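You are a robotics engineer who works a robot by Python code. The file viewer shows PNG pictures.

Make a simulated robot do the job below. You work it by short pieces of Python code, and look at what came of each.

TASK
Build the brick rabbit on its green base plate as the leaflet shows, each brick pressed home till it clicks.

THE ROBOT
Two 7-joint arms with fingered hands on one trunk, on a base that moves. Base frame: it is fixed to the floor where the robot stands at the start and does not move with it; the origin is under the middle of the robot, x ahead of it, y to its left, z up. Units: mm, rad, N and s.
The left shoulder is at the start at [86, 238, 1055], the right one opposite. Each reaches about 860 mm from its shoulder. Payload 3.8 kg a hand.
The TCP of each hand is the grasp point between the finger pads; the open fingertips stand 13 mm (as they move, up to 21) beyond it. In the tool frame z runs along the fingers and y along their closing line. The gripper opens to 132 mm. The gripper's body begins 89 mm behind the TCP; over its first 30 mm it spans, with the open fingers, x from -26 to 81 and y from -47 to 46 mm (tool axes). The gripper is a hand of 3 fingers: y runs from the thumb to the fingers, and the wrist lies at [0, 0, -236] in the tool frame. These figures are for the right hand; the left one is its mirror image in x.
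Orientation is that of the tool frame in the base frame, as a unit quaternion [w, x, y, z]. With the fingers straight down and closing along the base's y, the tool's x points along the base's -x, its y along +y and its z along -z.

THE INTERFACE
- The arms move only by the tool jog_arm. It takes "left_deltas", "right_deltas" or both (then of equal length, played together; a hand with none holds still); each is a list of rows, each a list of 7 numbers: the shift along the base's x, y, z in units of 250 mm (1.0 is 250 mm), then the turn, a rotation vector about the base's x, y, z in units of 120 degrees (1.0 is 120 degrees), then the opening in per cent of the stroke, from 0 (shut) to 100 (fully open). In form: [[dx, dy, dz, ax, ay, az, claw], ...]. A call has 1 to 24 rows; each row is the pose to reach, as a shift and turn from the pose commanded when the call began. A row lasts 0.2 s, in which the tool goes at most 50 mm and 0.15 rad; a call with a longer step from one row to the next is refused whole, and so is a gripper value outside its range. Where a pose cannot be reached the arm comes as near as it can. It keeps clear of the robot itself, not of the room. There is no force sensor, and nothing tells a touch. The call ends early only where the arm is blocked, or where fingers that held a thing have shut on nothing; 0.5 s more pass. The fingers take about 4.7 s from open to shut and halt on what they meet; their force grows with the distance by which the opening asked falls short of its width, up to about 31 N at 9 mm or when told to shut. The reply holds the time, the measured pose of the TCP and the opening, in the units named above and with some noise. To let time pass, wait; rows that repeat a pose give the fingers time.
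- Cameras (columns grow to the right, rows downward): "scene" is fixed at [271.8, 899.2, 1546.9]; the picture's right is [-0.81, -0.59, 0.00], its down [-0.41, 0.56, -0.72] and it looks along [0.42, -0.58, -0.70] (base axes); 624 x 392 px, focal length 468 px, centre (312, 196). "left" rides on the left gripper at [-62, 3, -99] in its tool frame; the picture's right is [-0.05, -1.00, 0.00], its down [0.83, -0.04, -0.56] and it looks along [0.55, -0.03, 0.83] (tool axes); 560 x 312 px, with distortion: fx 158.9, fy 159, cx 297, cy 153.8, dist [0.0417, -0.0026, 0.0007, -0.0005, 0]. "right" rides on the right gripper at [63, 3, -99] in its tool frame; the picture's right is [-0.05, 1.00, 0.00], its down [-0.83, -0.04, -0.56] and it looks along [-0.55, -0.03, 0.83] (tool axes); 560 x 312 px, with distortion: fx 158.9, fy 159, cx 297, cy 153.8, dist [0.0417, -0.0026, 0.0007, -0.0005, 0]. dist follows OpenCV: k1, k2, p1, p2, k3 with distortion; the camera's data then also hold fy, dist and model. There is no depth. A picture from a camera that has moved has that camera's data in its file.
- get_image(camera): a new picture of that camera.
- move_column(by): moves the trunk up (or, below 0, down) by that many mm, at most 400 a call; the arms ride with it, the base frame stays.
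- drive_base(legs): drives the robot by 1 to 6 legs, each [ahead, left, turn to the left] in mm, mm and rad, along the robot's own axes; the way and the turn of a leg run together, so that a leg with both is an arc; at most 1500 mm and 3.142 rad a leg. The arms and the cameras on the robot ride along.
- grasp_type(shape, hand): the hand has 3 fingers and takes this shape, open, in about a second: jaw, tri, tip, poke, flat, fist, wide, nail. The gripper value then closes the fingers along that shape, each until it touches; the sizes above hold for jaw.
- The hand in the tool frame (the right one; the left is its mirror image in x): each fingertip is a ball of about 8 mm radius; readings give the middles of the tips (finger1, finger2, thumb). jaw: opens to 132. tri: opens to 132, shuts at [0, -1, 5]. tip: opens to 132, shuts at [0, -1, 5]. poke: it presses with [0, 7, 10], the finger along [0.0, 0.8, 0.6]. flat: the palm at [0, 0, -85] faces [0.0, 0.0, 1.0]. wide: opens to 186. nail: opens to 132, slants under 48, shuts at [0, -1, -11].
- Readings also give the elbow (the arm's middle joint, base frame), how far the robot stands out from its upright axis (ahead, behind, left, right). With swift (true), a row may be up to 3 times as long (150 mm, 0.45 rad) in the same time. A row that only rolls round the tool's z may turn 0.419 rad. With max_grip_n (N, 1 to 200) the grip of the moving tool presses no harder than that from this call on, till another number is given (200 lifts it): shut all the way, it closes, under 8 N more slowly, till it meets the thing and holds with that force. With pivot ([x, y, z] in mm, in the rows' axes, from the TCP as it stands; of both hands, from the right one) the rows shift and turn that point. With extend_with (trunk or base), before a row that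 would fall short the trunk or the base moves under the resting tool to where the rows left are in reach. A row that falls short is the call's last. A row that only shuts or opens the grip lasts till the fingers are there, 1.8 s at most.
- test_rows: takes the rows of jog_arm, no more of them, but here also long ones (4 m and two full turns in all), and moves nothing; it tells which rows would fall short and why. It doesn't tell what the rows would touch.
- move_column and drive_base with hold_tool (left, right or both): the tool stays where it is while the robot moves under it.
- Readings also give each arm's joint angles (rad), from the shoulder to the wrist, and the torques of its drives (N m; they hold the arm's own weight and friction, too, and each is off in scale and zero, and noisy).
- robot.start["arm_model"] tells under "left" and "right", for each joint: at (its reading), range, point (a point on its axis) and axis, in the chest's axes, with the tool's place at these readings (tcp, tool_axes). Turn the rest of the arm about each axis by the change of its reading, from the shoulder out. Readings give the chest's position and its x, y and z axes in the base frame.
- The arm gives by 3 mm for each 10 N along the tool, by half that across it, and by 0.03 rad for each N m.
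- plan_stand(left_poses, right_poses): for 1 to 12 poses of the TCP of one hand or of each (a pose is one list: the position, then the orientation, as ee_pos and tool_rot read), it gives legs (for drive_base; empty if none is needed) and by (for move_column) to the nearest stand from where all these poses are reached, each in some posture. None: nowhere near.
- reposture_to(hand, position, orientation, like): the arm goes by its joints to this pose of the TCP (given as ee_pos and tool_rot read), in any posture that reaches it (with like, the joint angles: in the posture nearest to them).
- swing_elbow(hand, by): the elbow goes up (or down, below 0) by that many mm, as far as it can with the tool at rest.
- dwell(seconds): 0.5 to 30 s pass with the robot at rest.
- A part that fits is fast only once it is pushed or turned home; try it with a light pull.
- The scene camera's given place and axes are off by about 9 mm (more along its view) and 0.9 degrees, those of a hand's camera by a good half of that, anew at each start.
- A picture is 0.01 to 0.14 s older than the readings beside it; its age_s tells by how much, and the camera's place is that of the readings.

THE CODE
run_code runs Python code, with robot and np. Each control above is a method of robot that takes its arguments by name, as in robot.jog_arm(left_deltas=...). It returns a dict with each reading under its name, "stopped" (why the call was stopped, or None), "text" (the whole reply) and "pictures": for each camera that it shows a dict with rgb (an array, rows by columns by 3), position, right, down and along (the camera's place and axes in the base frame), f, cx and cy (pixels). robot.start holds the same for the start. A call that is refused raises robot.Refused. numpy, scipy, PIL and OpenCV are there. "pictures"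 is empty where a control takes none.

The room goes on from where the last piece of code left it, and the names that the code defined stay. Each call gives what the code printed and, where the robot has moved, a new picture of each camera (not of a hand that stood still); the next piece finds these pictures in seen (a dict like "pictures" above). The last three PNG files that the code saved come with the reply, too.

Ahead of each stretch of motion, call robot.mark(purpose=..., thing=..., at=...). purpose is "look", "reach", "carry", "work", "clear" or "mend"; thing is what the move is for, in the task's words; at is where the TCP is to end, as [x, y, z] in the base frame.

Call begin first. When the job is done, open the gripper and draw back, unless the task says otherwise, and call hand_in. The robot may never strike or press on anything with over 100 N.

Request:
begin()

```text
The code runs in /workdir/runs/start0.
clock: 0.0
left_ee_pos: [369.8, 402.0, 1057.9]
left_tool_rot: [-0.001, -0.001, 1.0, 0.0]
left_gripper_width: 131.8
left_shape: jaw
left_fingertips: [[-12.3, 74.6, 4.6], [11.5, 74.1, 5.2], [0.3, -74.9, 4.3]]
left_joint angles: [1.332, 1.977, -0.297, 1.915, -1.037, 1.932, -0.969]
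left_joint torques: [4.7, 6.94, 5.5, -2.44, -0.04, 0.1, 0.11]
left_elbow: [130.2, 533.8, 1174.8]
right_ee_pos: [370.8, 26.0, 1080.9]
right_tool_rot: [-0.001, 0.001, 1.0, 0.0]
right_gripper_width: 131.8
right_shape: jaw
right_fingertips: [[11.7, 75.1, 5.5], [-11.9, 73.7, 4.8], [-0.2, -75.4, 3.7]]
right_joint angles: [2.314, 0.611, -0.869, 1.703, 1.97, -2.011, 0.197]
right_joint torques: [13.68, 4.14, 5.36, -0.5, 0.14, 0.16, 0.04]
right_elbow: [397.7, -238.1, 1177.5]
trunk travel left (down, up): [-361.0, 120.0]
robot x, y, heading: [0.7, 0.7, 0.001]
stands out: [462.0, 280.0, 610.0, 311.0]
chest position: [43.6, -0.6, 1059.5]
chest axes: [[0.8822, 0.0, -0.4709], [0.0, 1.0, 0.0], [0.4709, 0.0, 0.8822]]
at 0 s; pictures: scene, right, left
```

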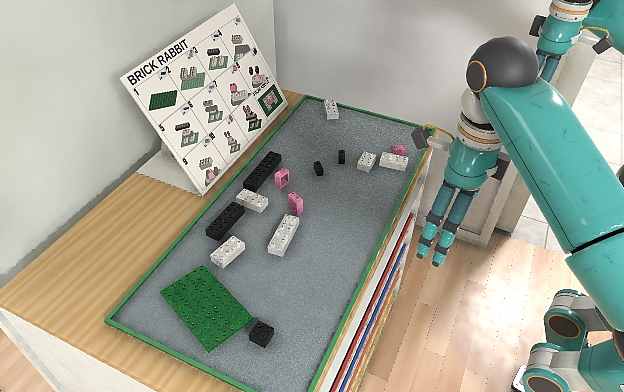

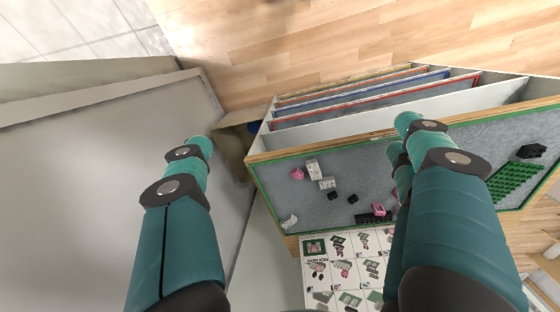

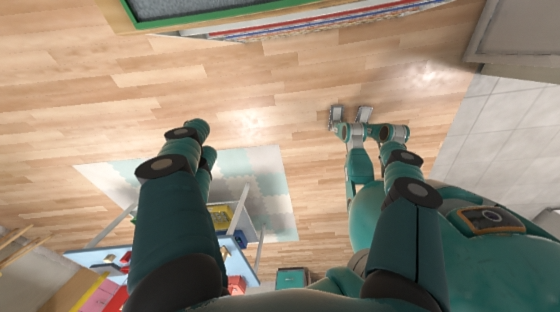

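```python
import numpy as np, cv2
from PIL import Image
print(robot.start.keys())
for k,v in robot.start.items():
    if k not in('pictures','text'): print(k,v)
for c,p in robot.start['pictures'].items():
    print(c,{k:(v if k!='rgb' else v.shape) for k,v in p.items()})
r=robot.get_image(camera='scene')
im=r['pictures']['scene']['rgb']
def up(im,box,s,name):
    x0,y0,x1,y1=box
    Image.fromarray(np.asarray(im).astype(np.uint8)[y0:y1,x0:x1]).resize(((x1-x0)*s,(y1-y0)*s),Image.LANCZOS).save(name)
up(im,(110,0,300,200),6,'a.png')
up(im,(140,90,430,370),4,'b.png')
print([m for m in dir(robot) if not m.startswith('_')])
```

```text
dict_keys(['stopped', 'text', 'clock', 'left_ee_pos', 'left_tool_rot', 'left_gripper_width', 'left_shape', 'left_fingertips', 'left_joint angles', 'left_joint torques', 'left_elbow', 'right_ee_pos', 'right_tool_rot', 'right_gripper_width', 'right_shape', 'right_fingertips', 'right_joint angles', 'right_joint torques', 'right_elbow', 'trunk travel left (down, up)', 'robot x, y, heading', 'stands out', 'chest position', 'chest axes', 'pictures', 'arm_model'])
stopped None
clock 0.0
left_ee_pos [369.8, 402.0, 1057.9]
left_tool_rot [-0.001, -0.001, 1.0, 0.0]
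left_gripper_width 131.8
left_shape jaw
left_fingertips [[-12.3, 74.6, 4.6], [11.5, 74.1, 5.2], [0.3, -74.9, 4.3]]
left_joint angles [1.332, 1.977, -0.297, 1.915, -1.037, 1.932, -0.969]
left_joint torques [4.7, 6.94, 5.5, -2.44, -0.04, 0.1, 0.11]
left_elbow [130.2, 533.8, 1174.8]
right_ee_pos [370.8, 26.0, 1080.9]
right_tool_rot [-0.001, 0.001, 1.0, 0.0]
right_gripper_width 131.8
right_shape jaw
right_fingertips [[11.7, 75.1, 5.5], [-11.9, 73.7, 4.8], [-0.2, -75.4, 3.7]]
right_joint angles [2.314, 0.611, -0.869, 1.703, 1.97, -2.011, 0.197]
right_joint torques [13.68, 4.14, 5.36, -0.5, 0.14, 0.16, 0.04]
right_elbow [397.7, -238.1, 1177.5]
trunk travel left (down, up) [-361.0, 120.0]
robot x, y, heading [0.7, 0.7, 0.001]
stands out [462.0, 280.0, 610.0, 311.0]
chest position [43.6, -0.6, 1059.5]
chest axes [[0.8822, 0.0, -0.4709], [0.0, 1.0, 0.0], [0.4709, 0.0, 0.8822]]
arm_model {'left': {'at': [1.33116, 1.97763, -0.29601, 1.91463, -1.03638, 1.93225, -0.96901], 'range': [[-1.15192, 2.96706], [-0.40143, 2.56563], [-2.56563, 2.56563], [0.03491, 2.51327], [-2.86234, 2.86234], [-2.00713, 2.00713], [-3.00197, 3.00197]], 'point': [[20.0, 173.9, 0.0], [39.8, 238.3, 14.9], [29.8, 329.5, 45.6], [21.5, 535.5, 142.0], [72.6, 509.1, 223.4], [176.6, 402.0, 360.1], [202.5, 402.0, 311.5]], 'axis': [[0.0, -0.9553, -0.2955], [0.2374, -0.2871, 0.928], [0.1035, -0.9424, -0.318], [0.8547, 0.2478, -0.4562], [-0.5139, 0.5291, -0.6752], [0.499, 0.8246, 0.2664], [-0.471, 0.0, 0.8821]], 'slides': [False, False, False, False, False, False, False], 'tcp': [287.9, 402.0, 151.6], 'tool_axes': [[-0.8821, -0.0006, -0.471], [-0.0005, 1.0, -0.0002], [0.471, 0.0, -0.8821]]}, 'right': {'at': [2.31361, 0.61017, -0.86935, 1.70414, 1.97013, -2.0101, 0.1967], 'range': [[-1.15192, 2.96706], [-0.40143, 2.56563],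 [-2.56563, 2.56563], [0.03491, 2.51327], [-2.86234, 2.86234], [-2.00713, 2.00713], [-3.00197, 3.00197]], 'point': [[20.0, -173.9, 0.0], [35.0, -232.8, 32.7], [102.9, -242.6, 100.9], [253.4, -239.4, 271.6], [239.0, -154.3, 321.7], [167.1, 25.3, 380.9], [192.9, 25.3, 332.4]], 'axis': [[0.0, -0.9553, 0.2955], [0.6763, -0.2177, -0.7037], [0.7015, -0.1012, 0.7055], [-0.6617, -0.4602, 0.5919], [-0.3556, 0.8877, 0.2926], [0.8654, 0.1945, 0.4618], [0.4707, 0.0003, -0.8823]], 'slides': [False, False, False, False, False, False, False], 'tcp': [278.3, 25.4, 172.4], 'tool_axes': [[-0.8823, 0.001, -0.4707], [0.0007, 1.0, 0.0007], [0.4707, 0.0003, -0.8823]]}}
scene {'position': array([ 271.8,  899.2, 1546.9]), 'right': array([-0.8096, -0.587 ,  0.    ]), 'down': array([-0.4097,  0.565 , -0.7162]), 'along': array([ 0.4204, -0.5798, -0.6979]), 'f': 468.4, 'cx': 312.0, 'cy': 196.0, 'age_s': 0.096, 'rgb': (392, 624, 3)}
right {'position': array([ 308.3,   29.4, 1181.1]), 'right': array([ 0.0548,  0.9985, -0.0016]), 'down': array([ 0.8295, -0.0447,  0.5568]), 'along': array([ 0.5559, -0.0318, -0.8307]), 'f': 158.9, 'cx': 297.0, 'cy': 153.8, 'fy': 159.0, 'dist': array([ 0.0417, -0.0026,  0.0007, -0.0005,  0.    ]), 'model': 'radial', 'age_s': 0.107, 'rgb': (312, 560, 3)}
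left {'position': array([ 432.9,  404.2, 1157.8]), 'right': array([ 5.220e-02, -9.986e-01,  8.000e-04]), 'down': array([-0.8306, -0.043 ,  0.5552]), 'along': array([-0.5544, -0.0296, -0.8317]), 'f': 158.9, 'cx': 297.0, 'cy': 153.8, 'fy': 159.0, 'dist': array([ 0.0417, -0.0026,  0.0007, -0.0005,  0.    ]), 'model': 'radial', 'age_s': 0.095, 'rgb': (312, 560, 3)}
['Refused', 'start']
at 0 s; pictures: a.png, b.png
```

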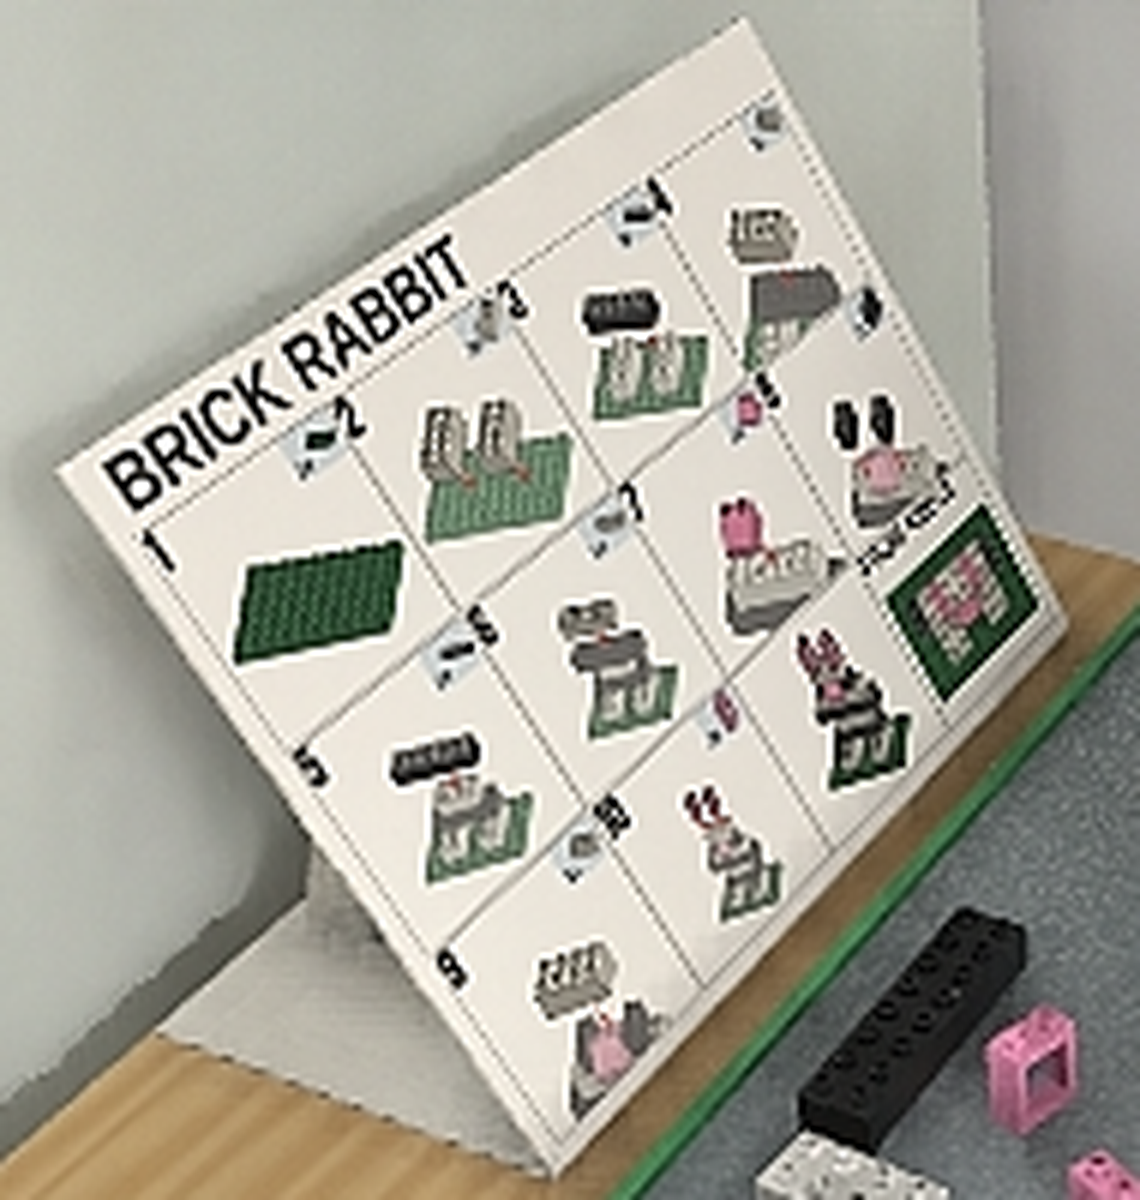

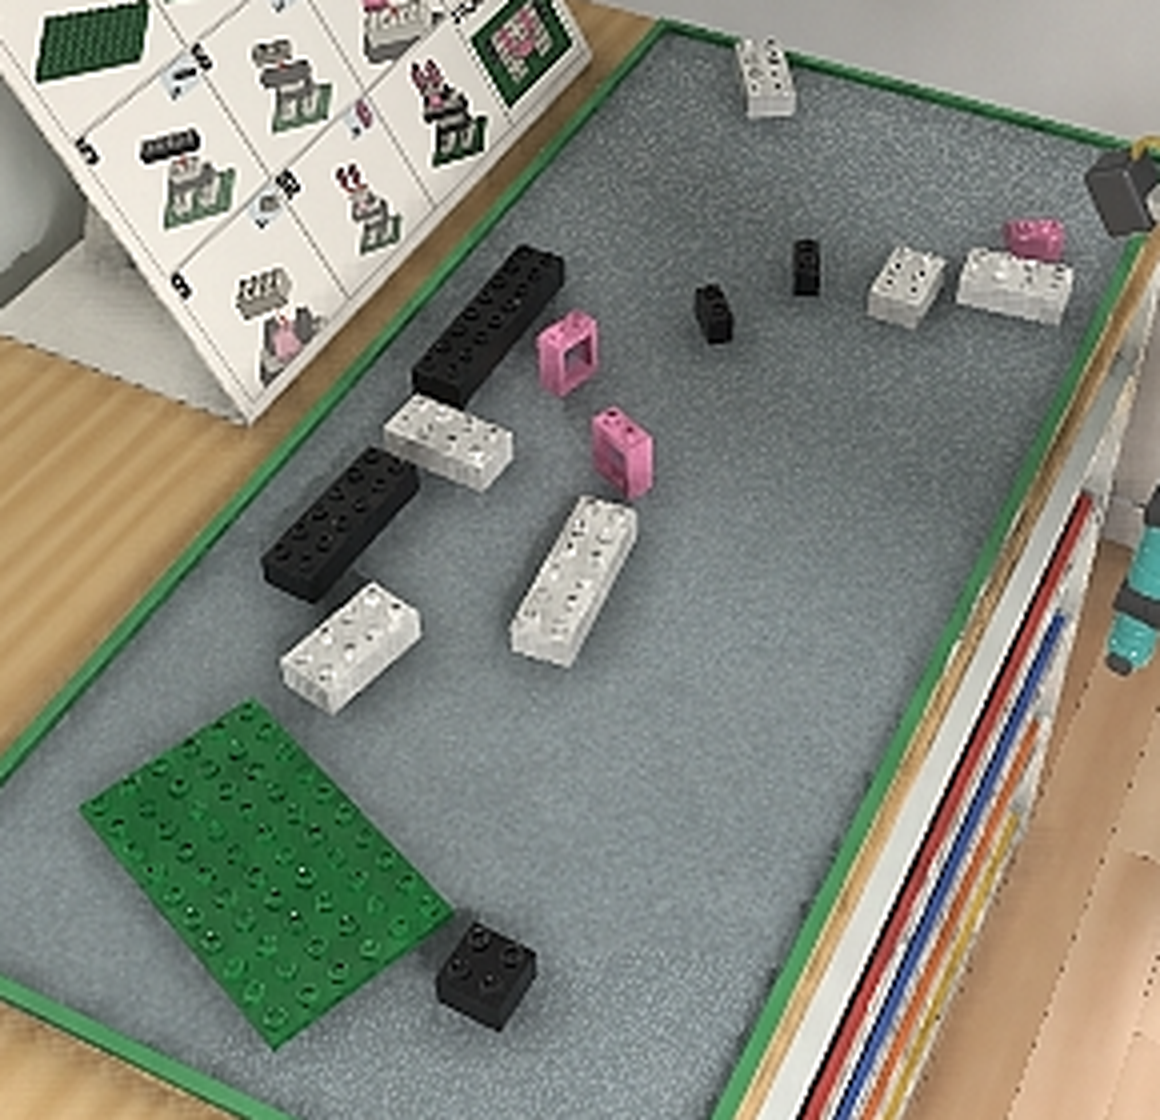

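```python
import time
def grab(cam,n=1):
    ims=[];
    for i in range(n):
        r=robot.get_image(camera=cam); p=r['pictures'][cam]; ims.append(np.asarray(p['rgb']).astype(np.float32))
    p=dict(p); p['rgb']=np.mean(ims,0); p['all']=ims; p['r']=r
    return p
t=time.time()
S0=grab('scene',16); R0=grab('right',8); L0=grab('left',4)
print(time.time()-t, S0['r'].keys(), S0['r']['text'])
print(np.std(S0['all'],0).mean())
q=np.array([[110+55/6,465/6],[110+743/6,17/6],[110+1068/6,627/6],[110+555/6,1172/6]],np.float32)-0.5
W,H=1600,1200
M=cv2.getPerspectiveTransform(q,np.array([[0,0],[W,0],[W,H],[0,H]],np.float32))
o=cv2.warpPerspective(S0['rgb'],M,(W,H),flags=cv2.INTER_CUBIC)
Image.fromarray(np.clip(o,0,255).astype(np.uint8)).save('a.png')
up(R0['rgb'],(230,100,560,312),5,'b.png')
```

```text
10.007364273071289 dict_keys(['stopped', 'text', 'taken', 'pictures']) taken
0.7779253
at 0 s; pictures: a.png, b.png
```

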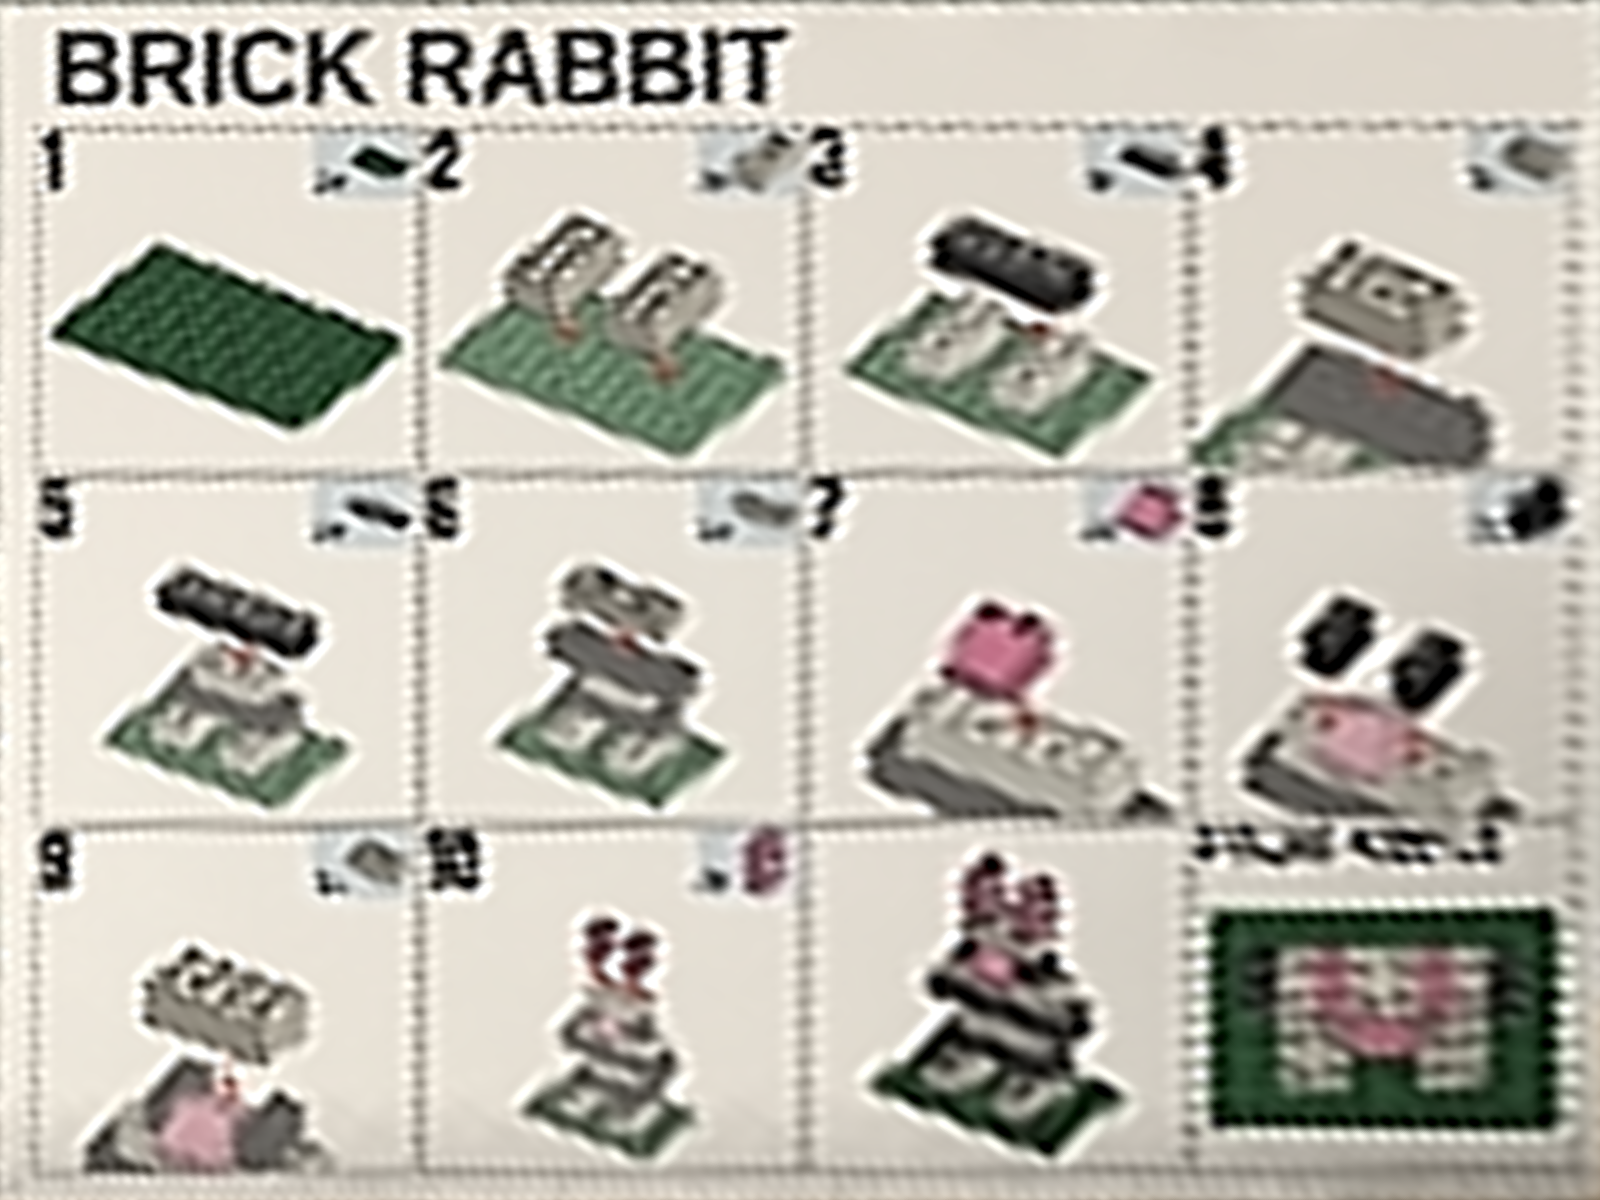

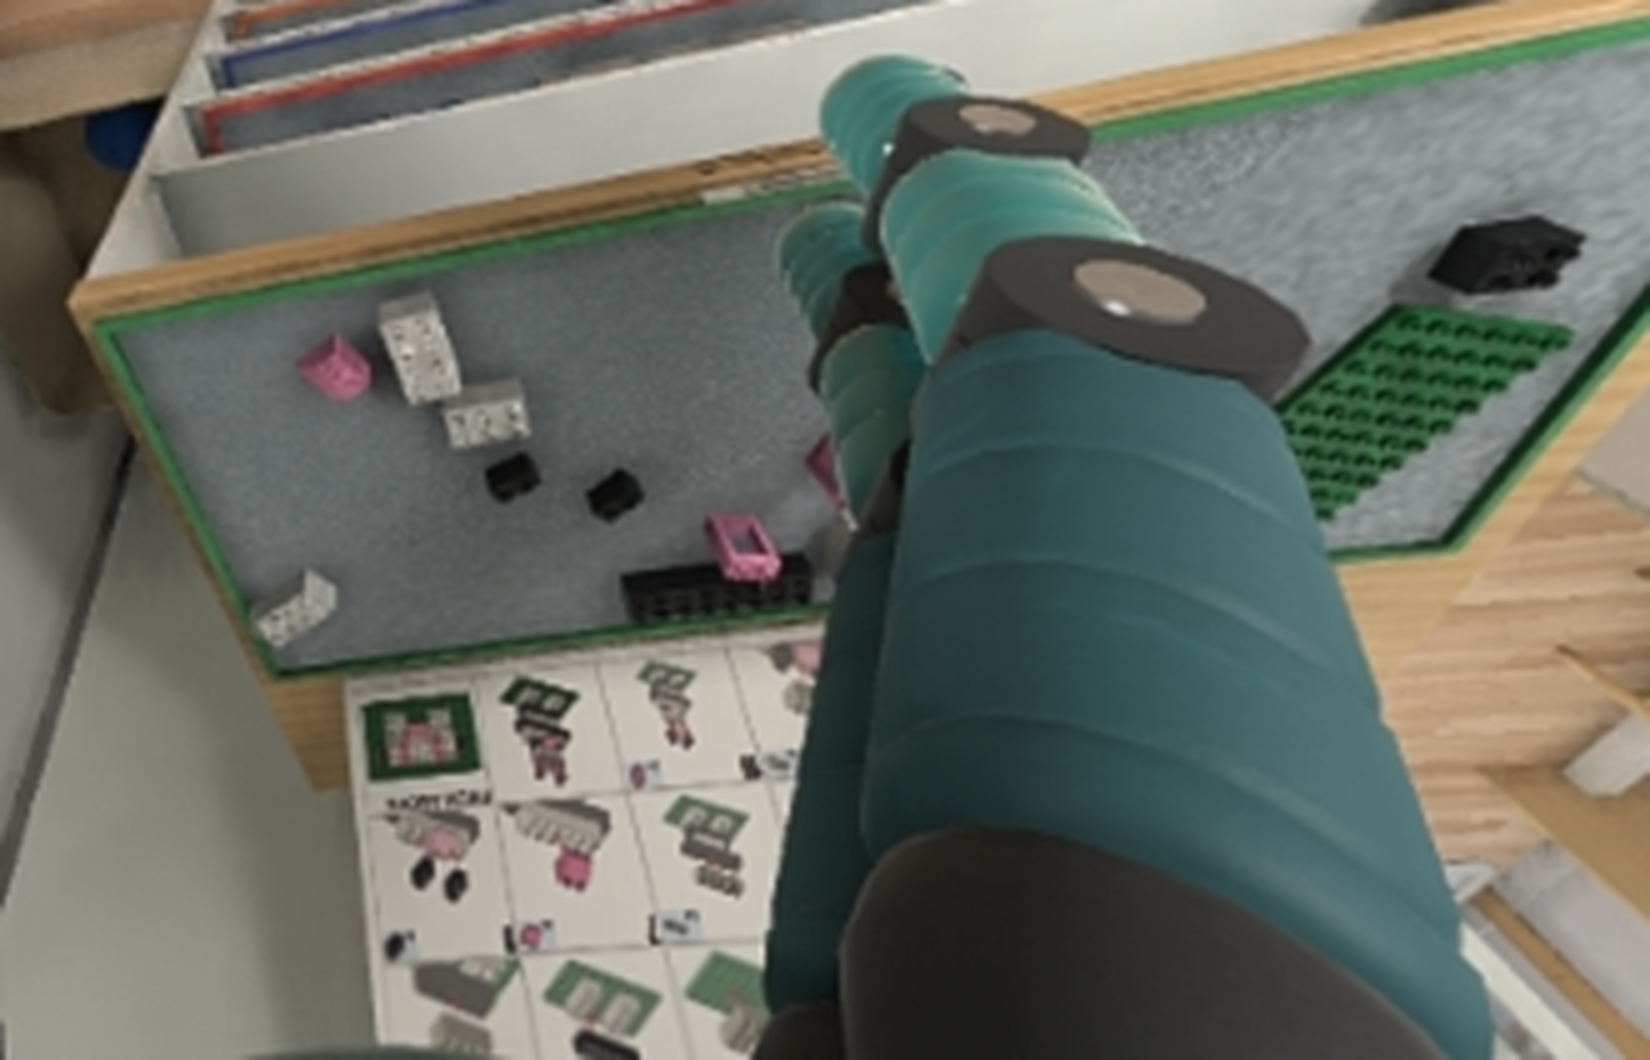

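```python
from scipy.spatial.transform import Rotation as Rot
np.set_printoptions(precision=2,suppress=True,linewidth=160)
def camR(p): return np.stack([p['right'],p['down'],p['along']],1)
def Kof(p): return np.array([[p['f'],0,p['cx']],[0,p.get('fy',p['f']),p['cy']],[0,0,1.]])
def Dof(p): return np.array(p.get('dist',np.zeros(5)),float)
def ray(p,uv):
    uv=np.array(uv,float).reshape(-1,1,2)
    n=cv2.undistortPointsIter(uv,Kof(p),Dof(p),None,None,(3,100,1e-9)).reshape(-1,2)
    d=np.c_[n,np.ones(len(n))]@camR(p).T
    return d/np.linalg.norm(d,axis=1,keepdims=True)
def onz(p,uv,z):
    d=ray(p,uv); o=np.array(p['position']); return (o+d*((z-o[2])/d[:,2])[:,None]).squeeze()
def proj(p,X):
    X=np.array(X,float).reshape(-1,3); c=(X-p['position'])@camR(p)
    return cv2.projectPoints(c.reshape(-1,1,3),np.zeros(3),np.zeros(3),Kof(p),Dof(p))[0].reshape(-1,2)
def tri(obs):
    A=np.zeros((3,3));b=np.zeros(3);L=[]
    for p,uv in obs:
        d=ray(p,uv)[0];P=np.eye(3)-np.outer(d,d);A+=P;b+=P@p['position'];L.append((P,p['position']))
    X=np.linalg.solve(A,b);return X,[round(float(np.linalg.norm(P@(X-o))),1) for P,o in L]
s=lambda x,y:(140+x/4,90+y/4); rr=lambda x,y:(230+x/5,100+y/5)
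for n,a,b in [('trayFR',s(665,20),rr(272,678)),('trayFL',(104,321),rr(1460,550)),('pl1',s(455,912),rr(1395,305)),('pl2',s(275,1050),rr(1575,330)),('leafBR',(110+1068/6,627/6),rr(343,680)),
 ('eye1',s(806,268),rr(513,478)),('eye2',s(714,313),rr(615,495)),('blk22',s(487,975),rr(1505,255)),('ear',s(568,355),rr(743,548))]:
    print(n,*tri([(S0,a),(R0,b)]))
up(S0['rgb'],(0,0,624,392),3,'a.png')
up(L0['rgb'],(0,0,560,312),3,'b.png')
up(R0['rgb'],(0,0,560,312),3,'c.png')
```

```text
trayFR [990.91 -63.2  795.43] [1.6, 1.6]
trayFL [825.43 760.25 810.6 ] [1.4, 1.4]
pl1 [616.68 598.62 805.89] [2.1, 2.1]
pl2 [634.55 693.45 808.92] [0.9, 0.9]
leafBR [1011.99   -2.03  787.07] [1.8, 1.8]
eye1 [740.43 127.76 804.56] [0.6, 0.6]
eye2 [759.68 198.69 806.59] [1.5, 1.5]
blk22 [580.54 617.26 814.07] [3.0, 3.0]
ear [800.44 288.68 819.12] [0.4, 0.4]
at 0 s; pictures: a.png, b.png, c.png
```

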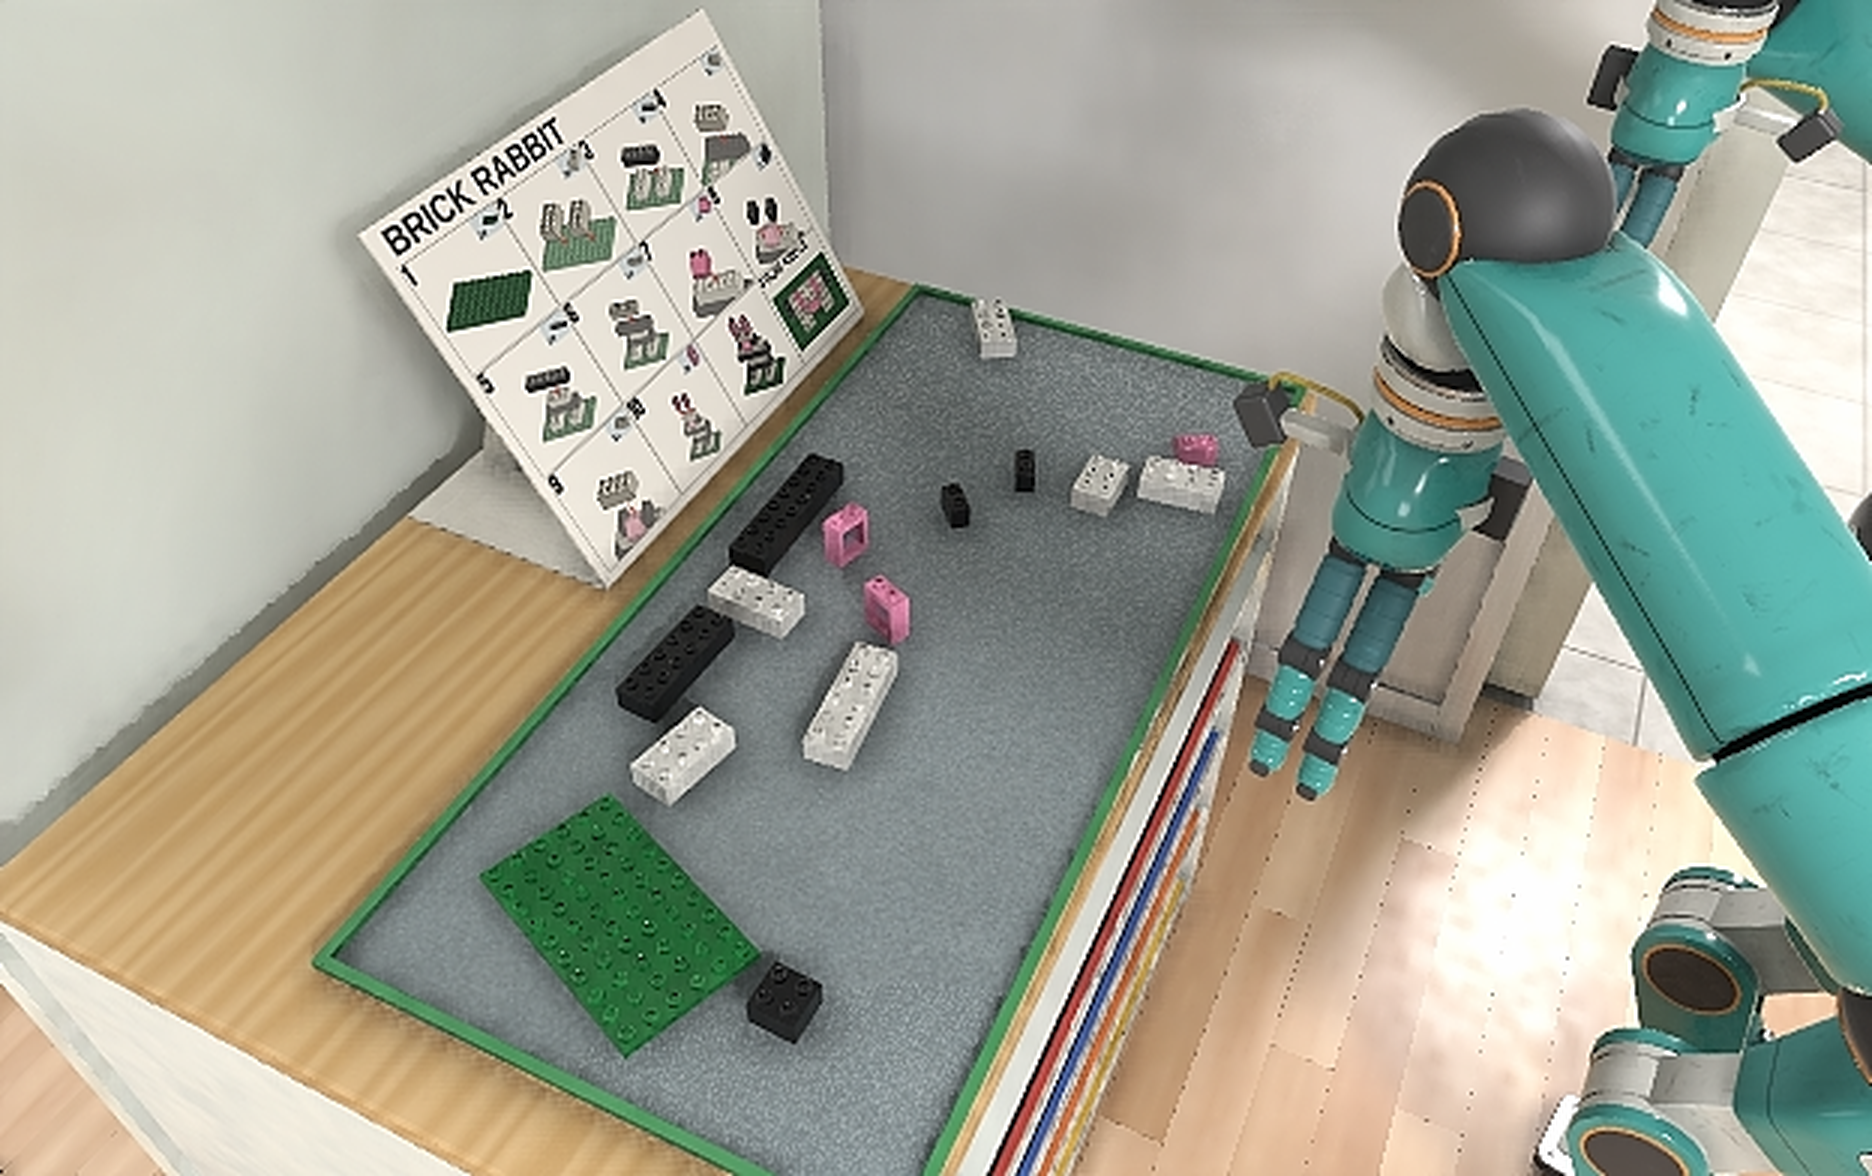

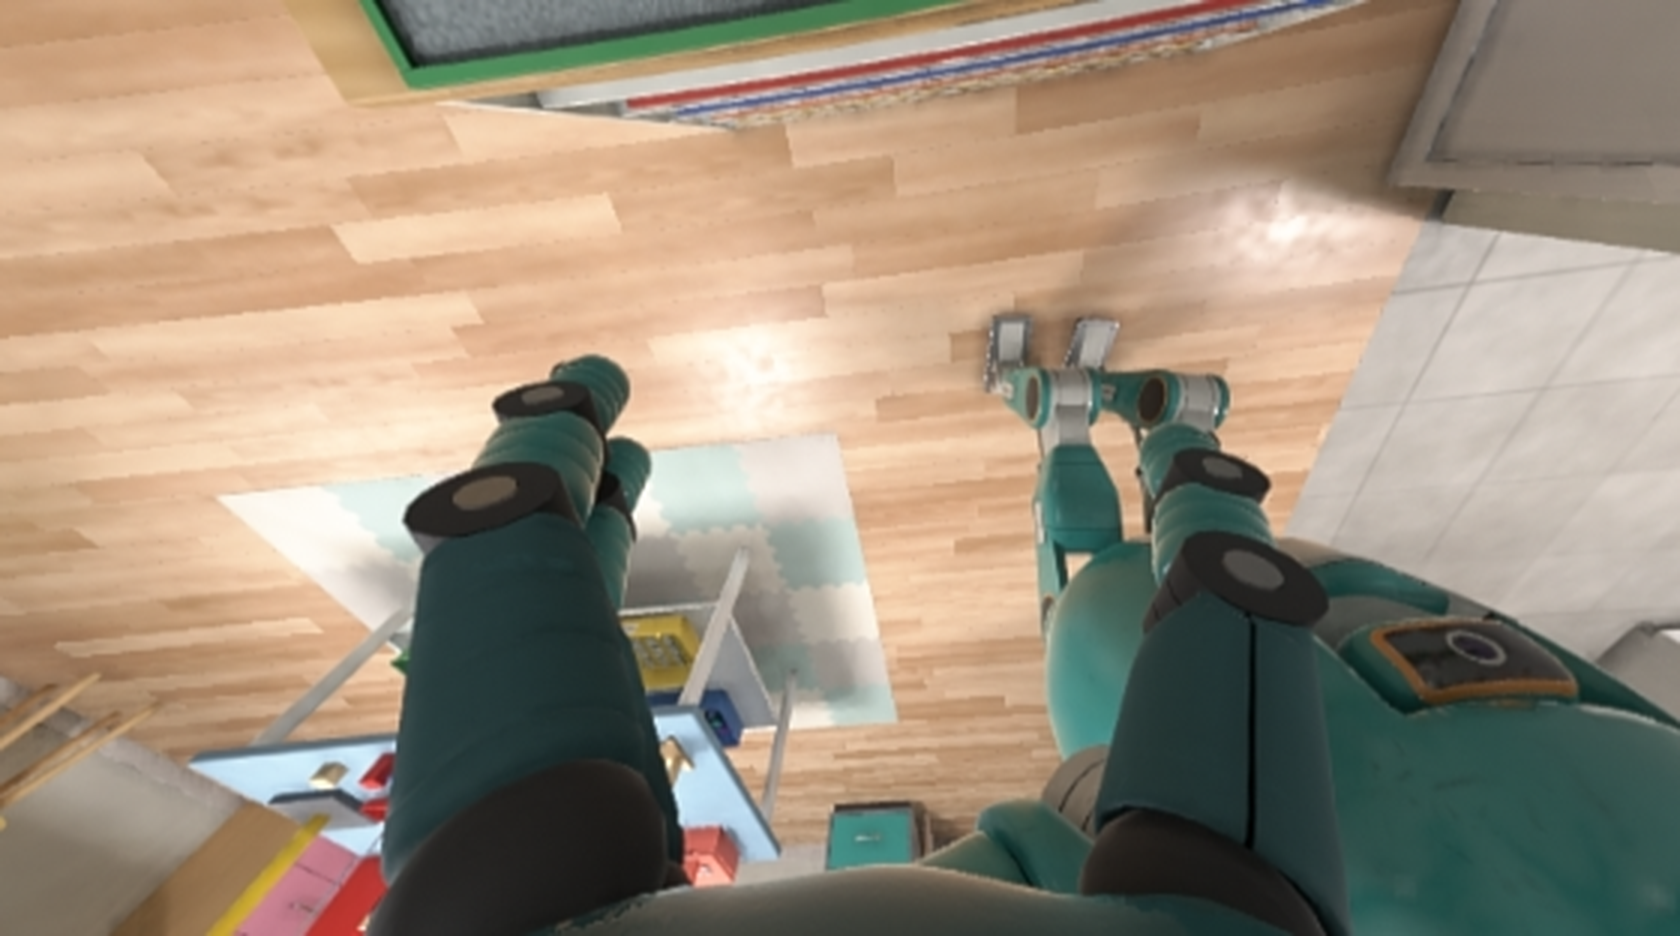

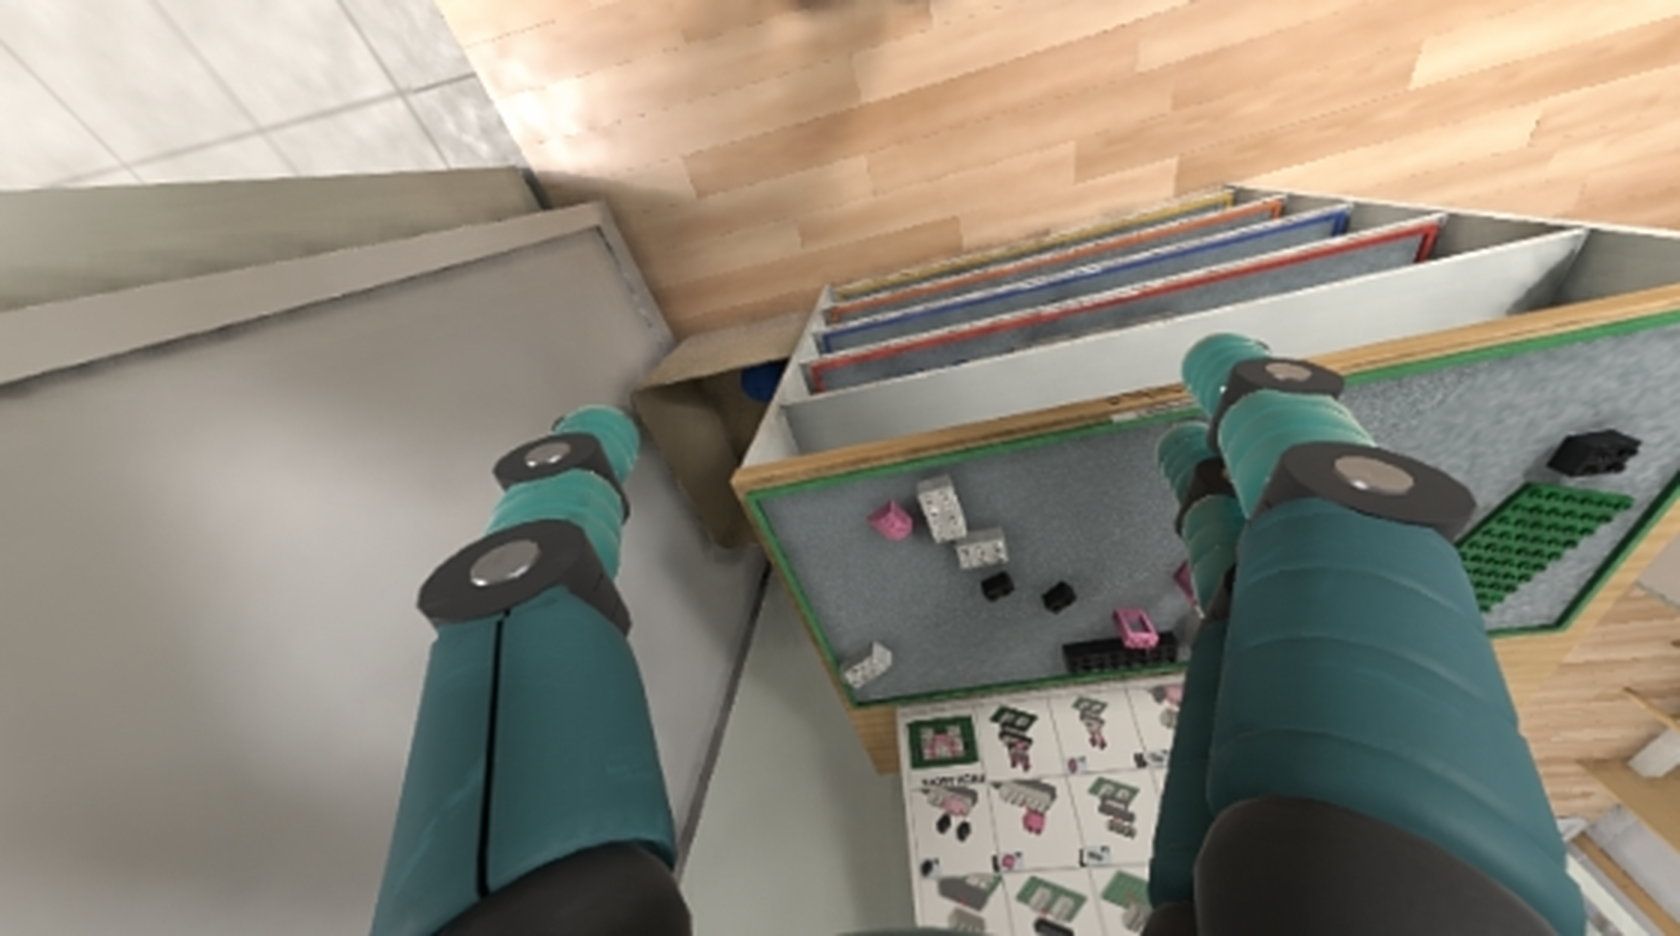

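```python
def ortho(p,z,x0,x1,y0,y1,s,name=None,grid=50,img=None):
    # picture: up = +x, left=+y
    xs=np.arange(x1,x0,-1/s); ys=np.arange(y1,y0,-1/s)
    X,Y=np.meshgrid(xs,ys,indexing='ij')
    P=np.stack([X,Y,np.full_like(X,z)],-1).reshape(-1,3)
    uv=fproj(p,P).astype(np.float32).reshape(len(xs),len(ys),2)
    o=cv2.remap(np.asarray(p['rgb'] if img is None else img).astype(np.float32),uv[...,0],uv[...,1],cv2.INTER_CUBIC)
    o=np.clip(o,0,255).astype(np.uint8).copy()
    if grid:
        for x in np.arange(np.ceil(x0/grid)*grid,x1,grid):
            r=int((x1-x)*s); cv2.line(o,(0,r),(o.shape[1],r),(255,255,0),1); cv2.putText(o,str(int(x)),(2,r-2),0,0.5,(255,0,0),1)
        for y in np.arange(np.ceil(y0/grid)*grid,y1,grid):
            c=int((y1-y)*s); cv2.line(o,(c,0),(c,o.shape[0]),(255,255,0),1); cv2.putText(o,str(int(y)),(c+2,14),0,0.5,(255,0,0),1)
    if name: Image.fromarray(o).save(name)
    return o
def fproj(p,X):
    X=np.array(X,float).reshape(-1,3); c=(X-p['position'])@camR(p)
    zz=np.maximum(c[:,2],1e-3); x=c[:,0]/zz;y=c[:,1]/zz; k1,k2,p1,p2,k3=Dof(p); r2=np.minimum(x*x+y*y,12)
    f=1+k1*r2+k2*r2*r2
    xd=x*f+2*p1*x*y+p2*(r2+2*x*x); yd=y*f+p1*(r2+2*y*y)+2*p2*x*y
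    return np.clip(np.c_[xd*p['f']+p['cx'],yd*p.get('fy',p['f'])+p['cy']],-1e4,1e4)
ortho(S0,815,400,1100,-200,850,1.6,'a.png')
ortho(L0,0,-1200,800,-800,1800,0.5,'b.png',200)
ortho(R0,0,-400,1400,-1000,1000,0.5,'c.png',200)
print(onz(L0,(410/3,88/3),810),onz(L0,(348/3,104/3),795),onz(R0,(732/3,483/3),795))
```

```text
[436.42 671.41 810.  ] [425.99 721.5  795.  ] [ 584.06 -145.7   795.  ]
at 0 s; pictures: a.png, b.png, c.png
```

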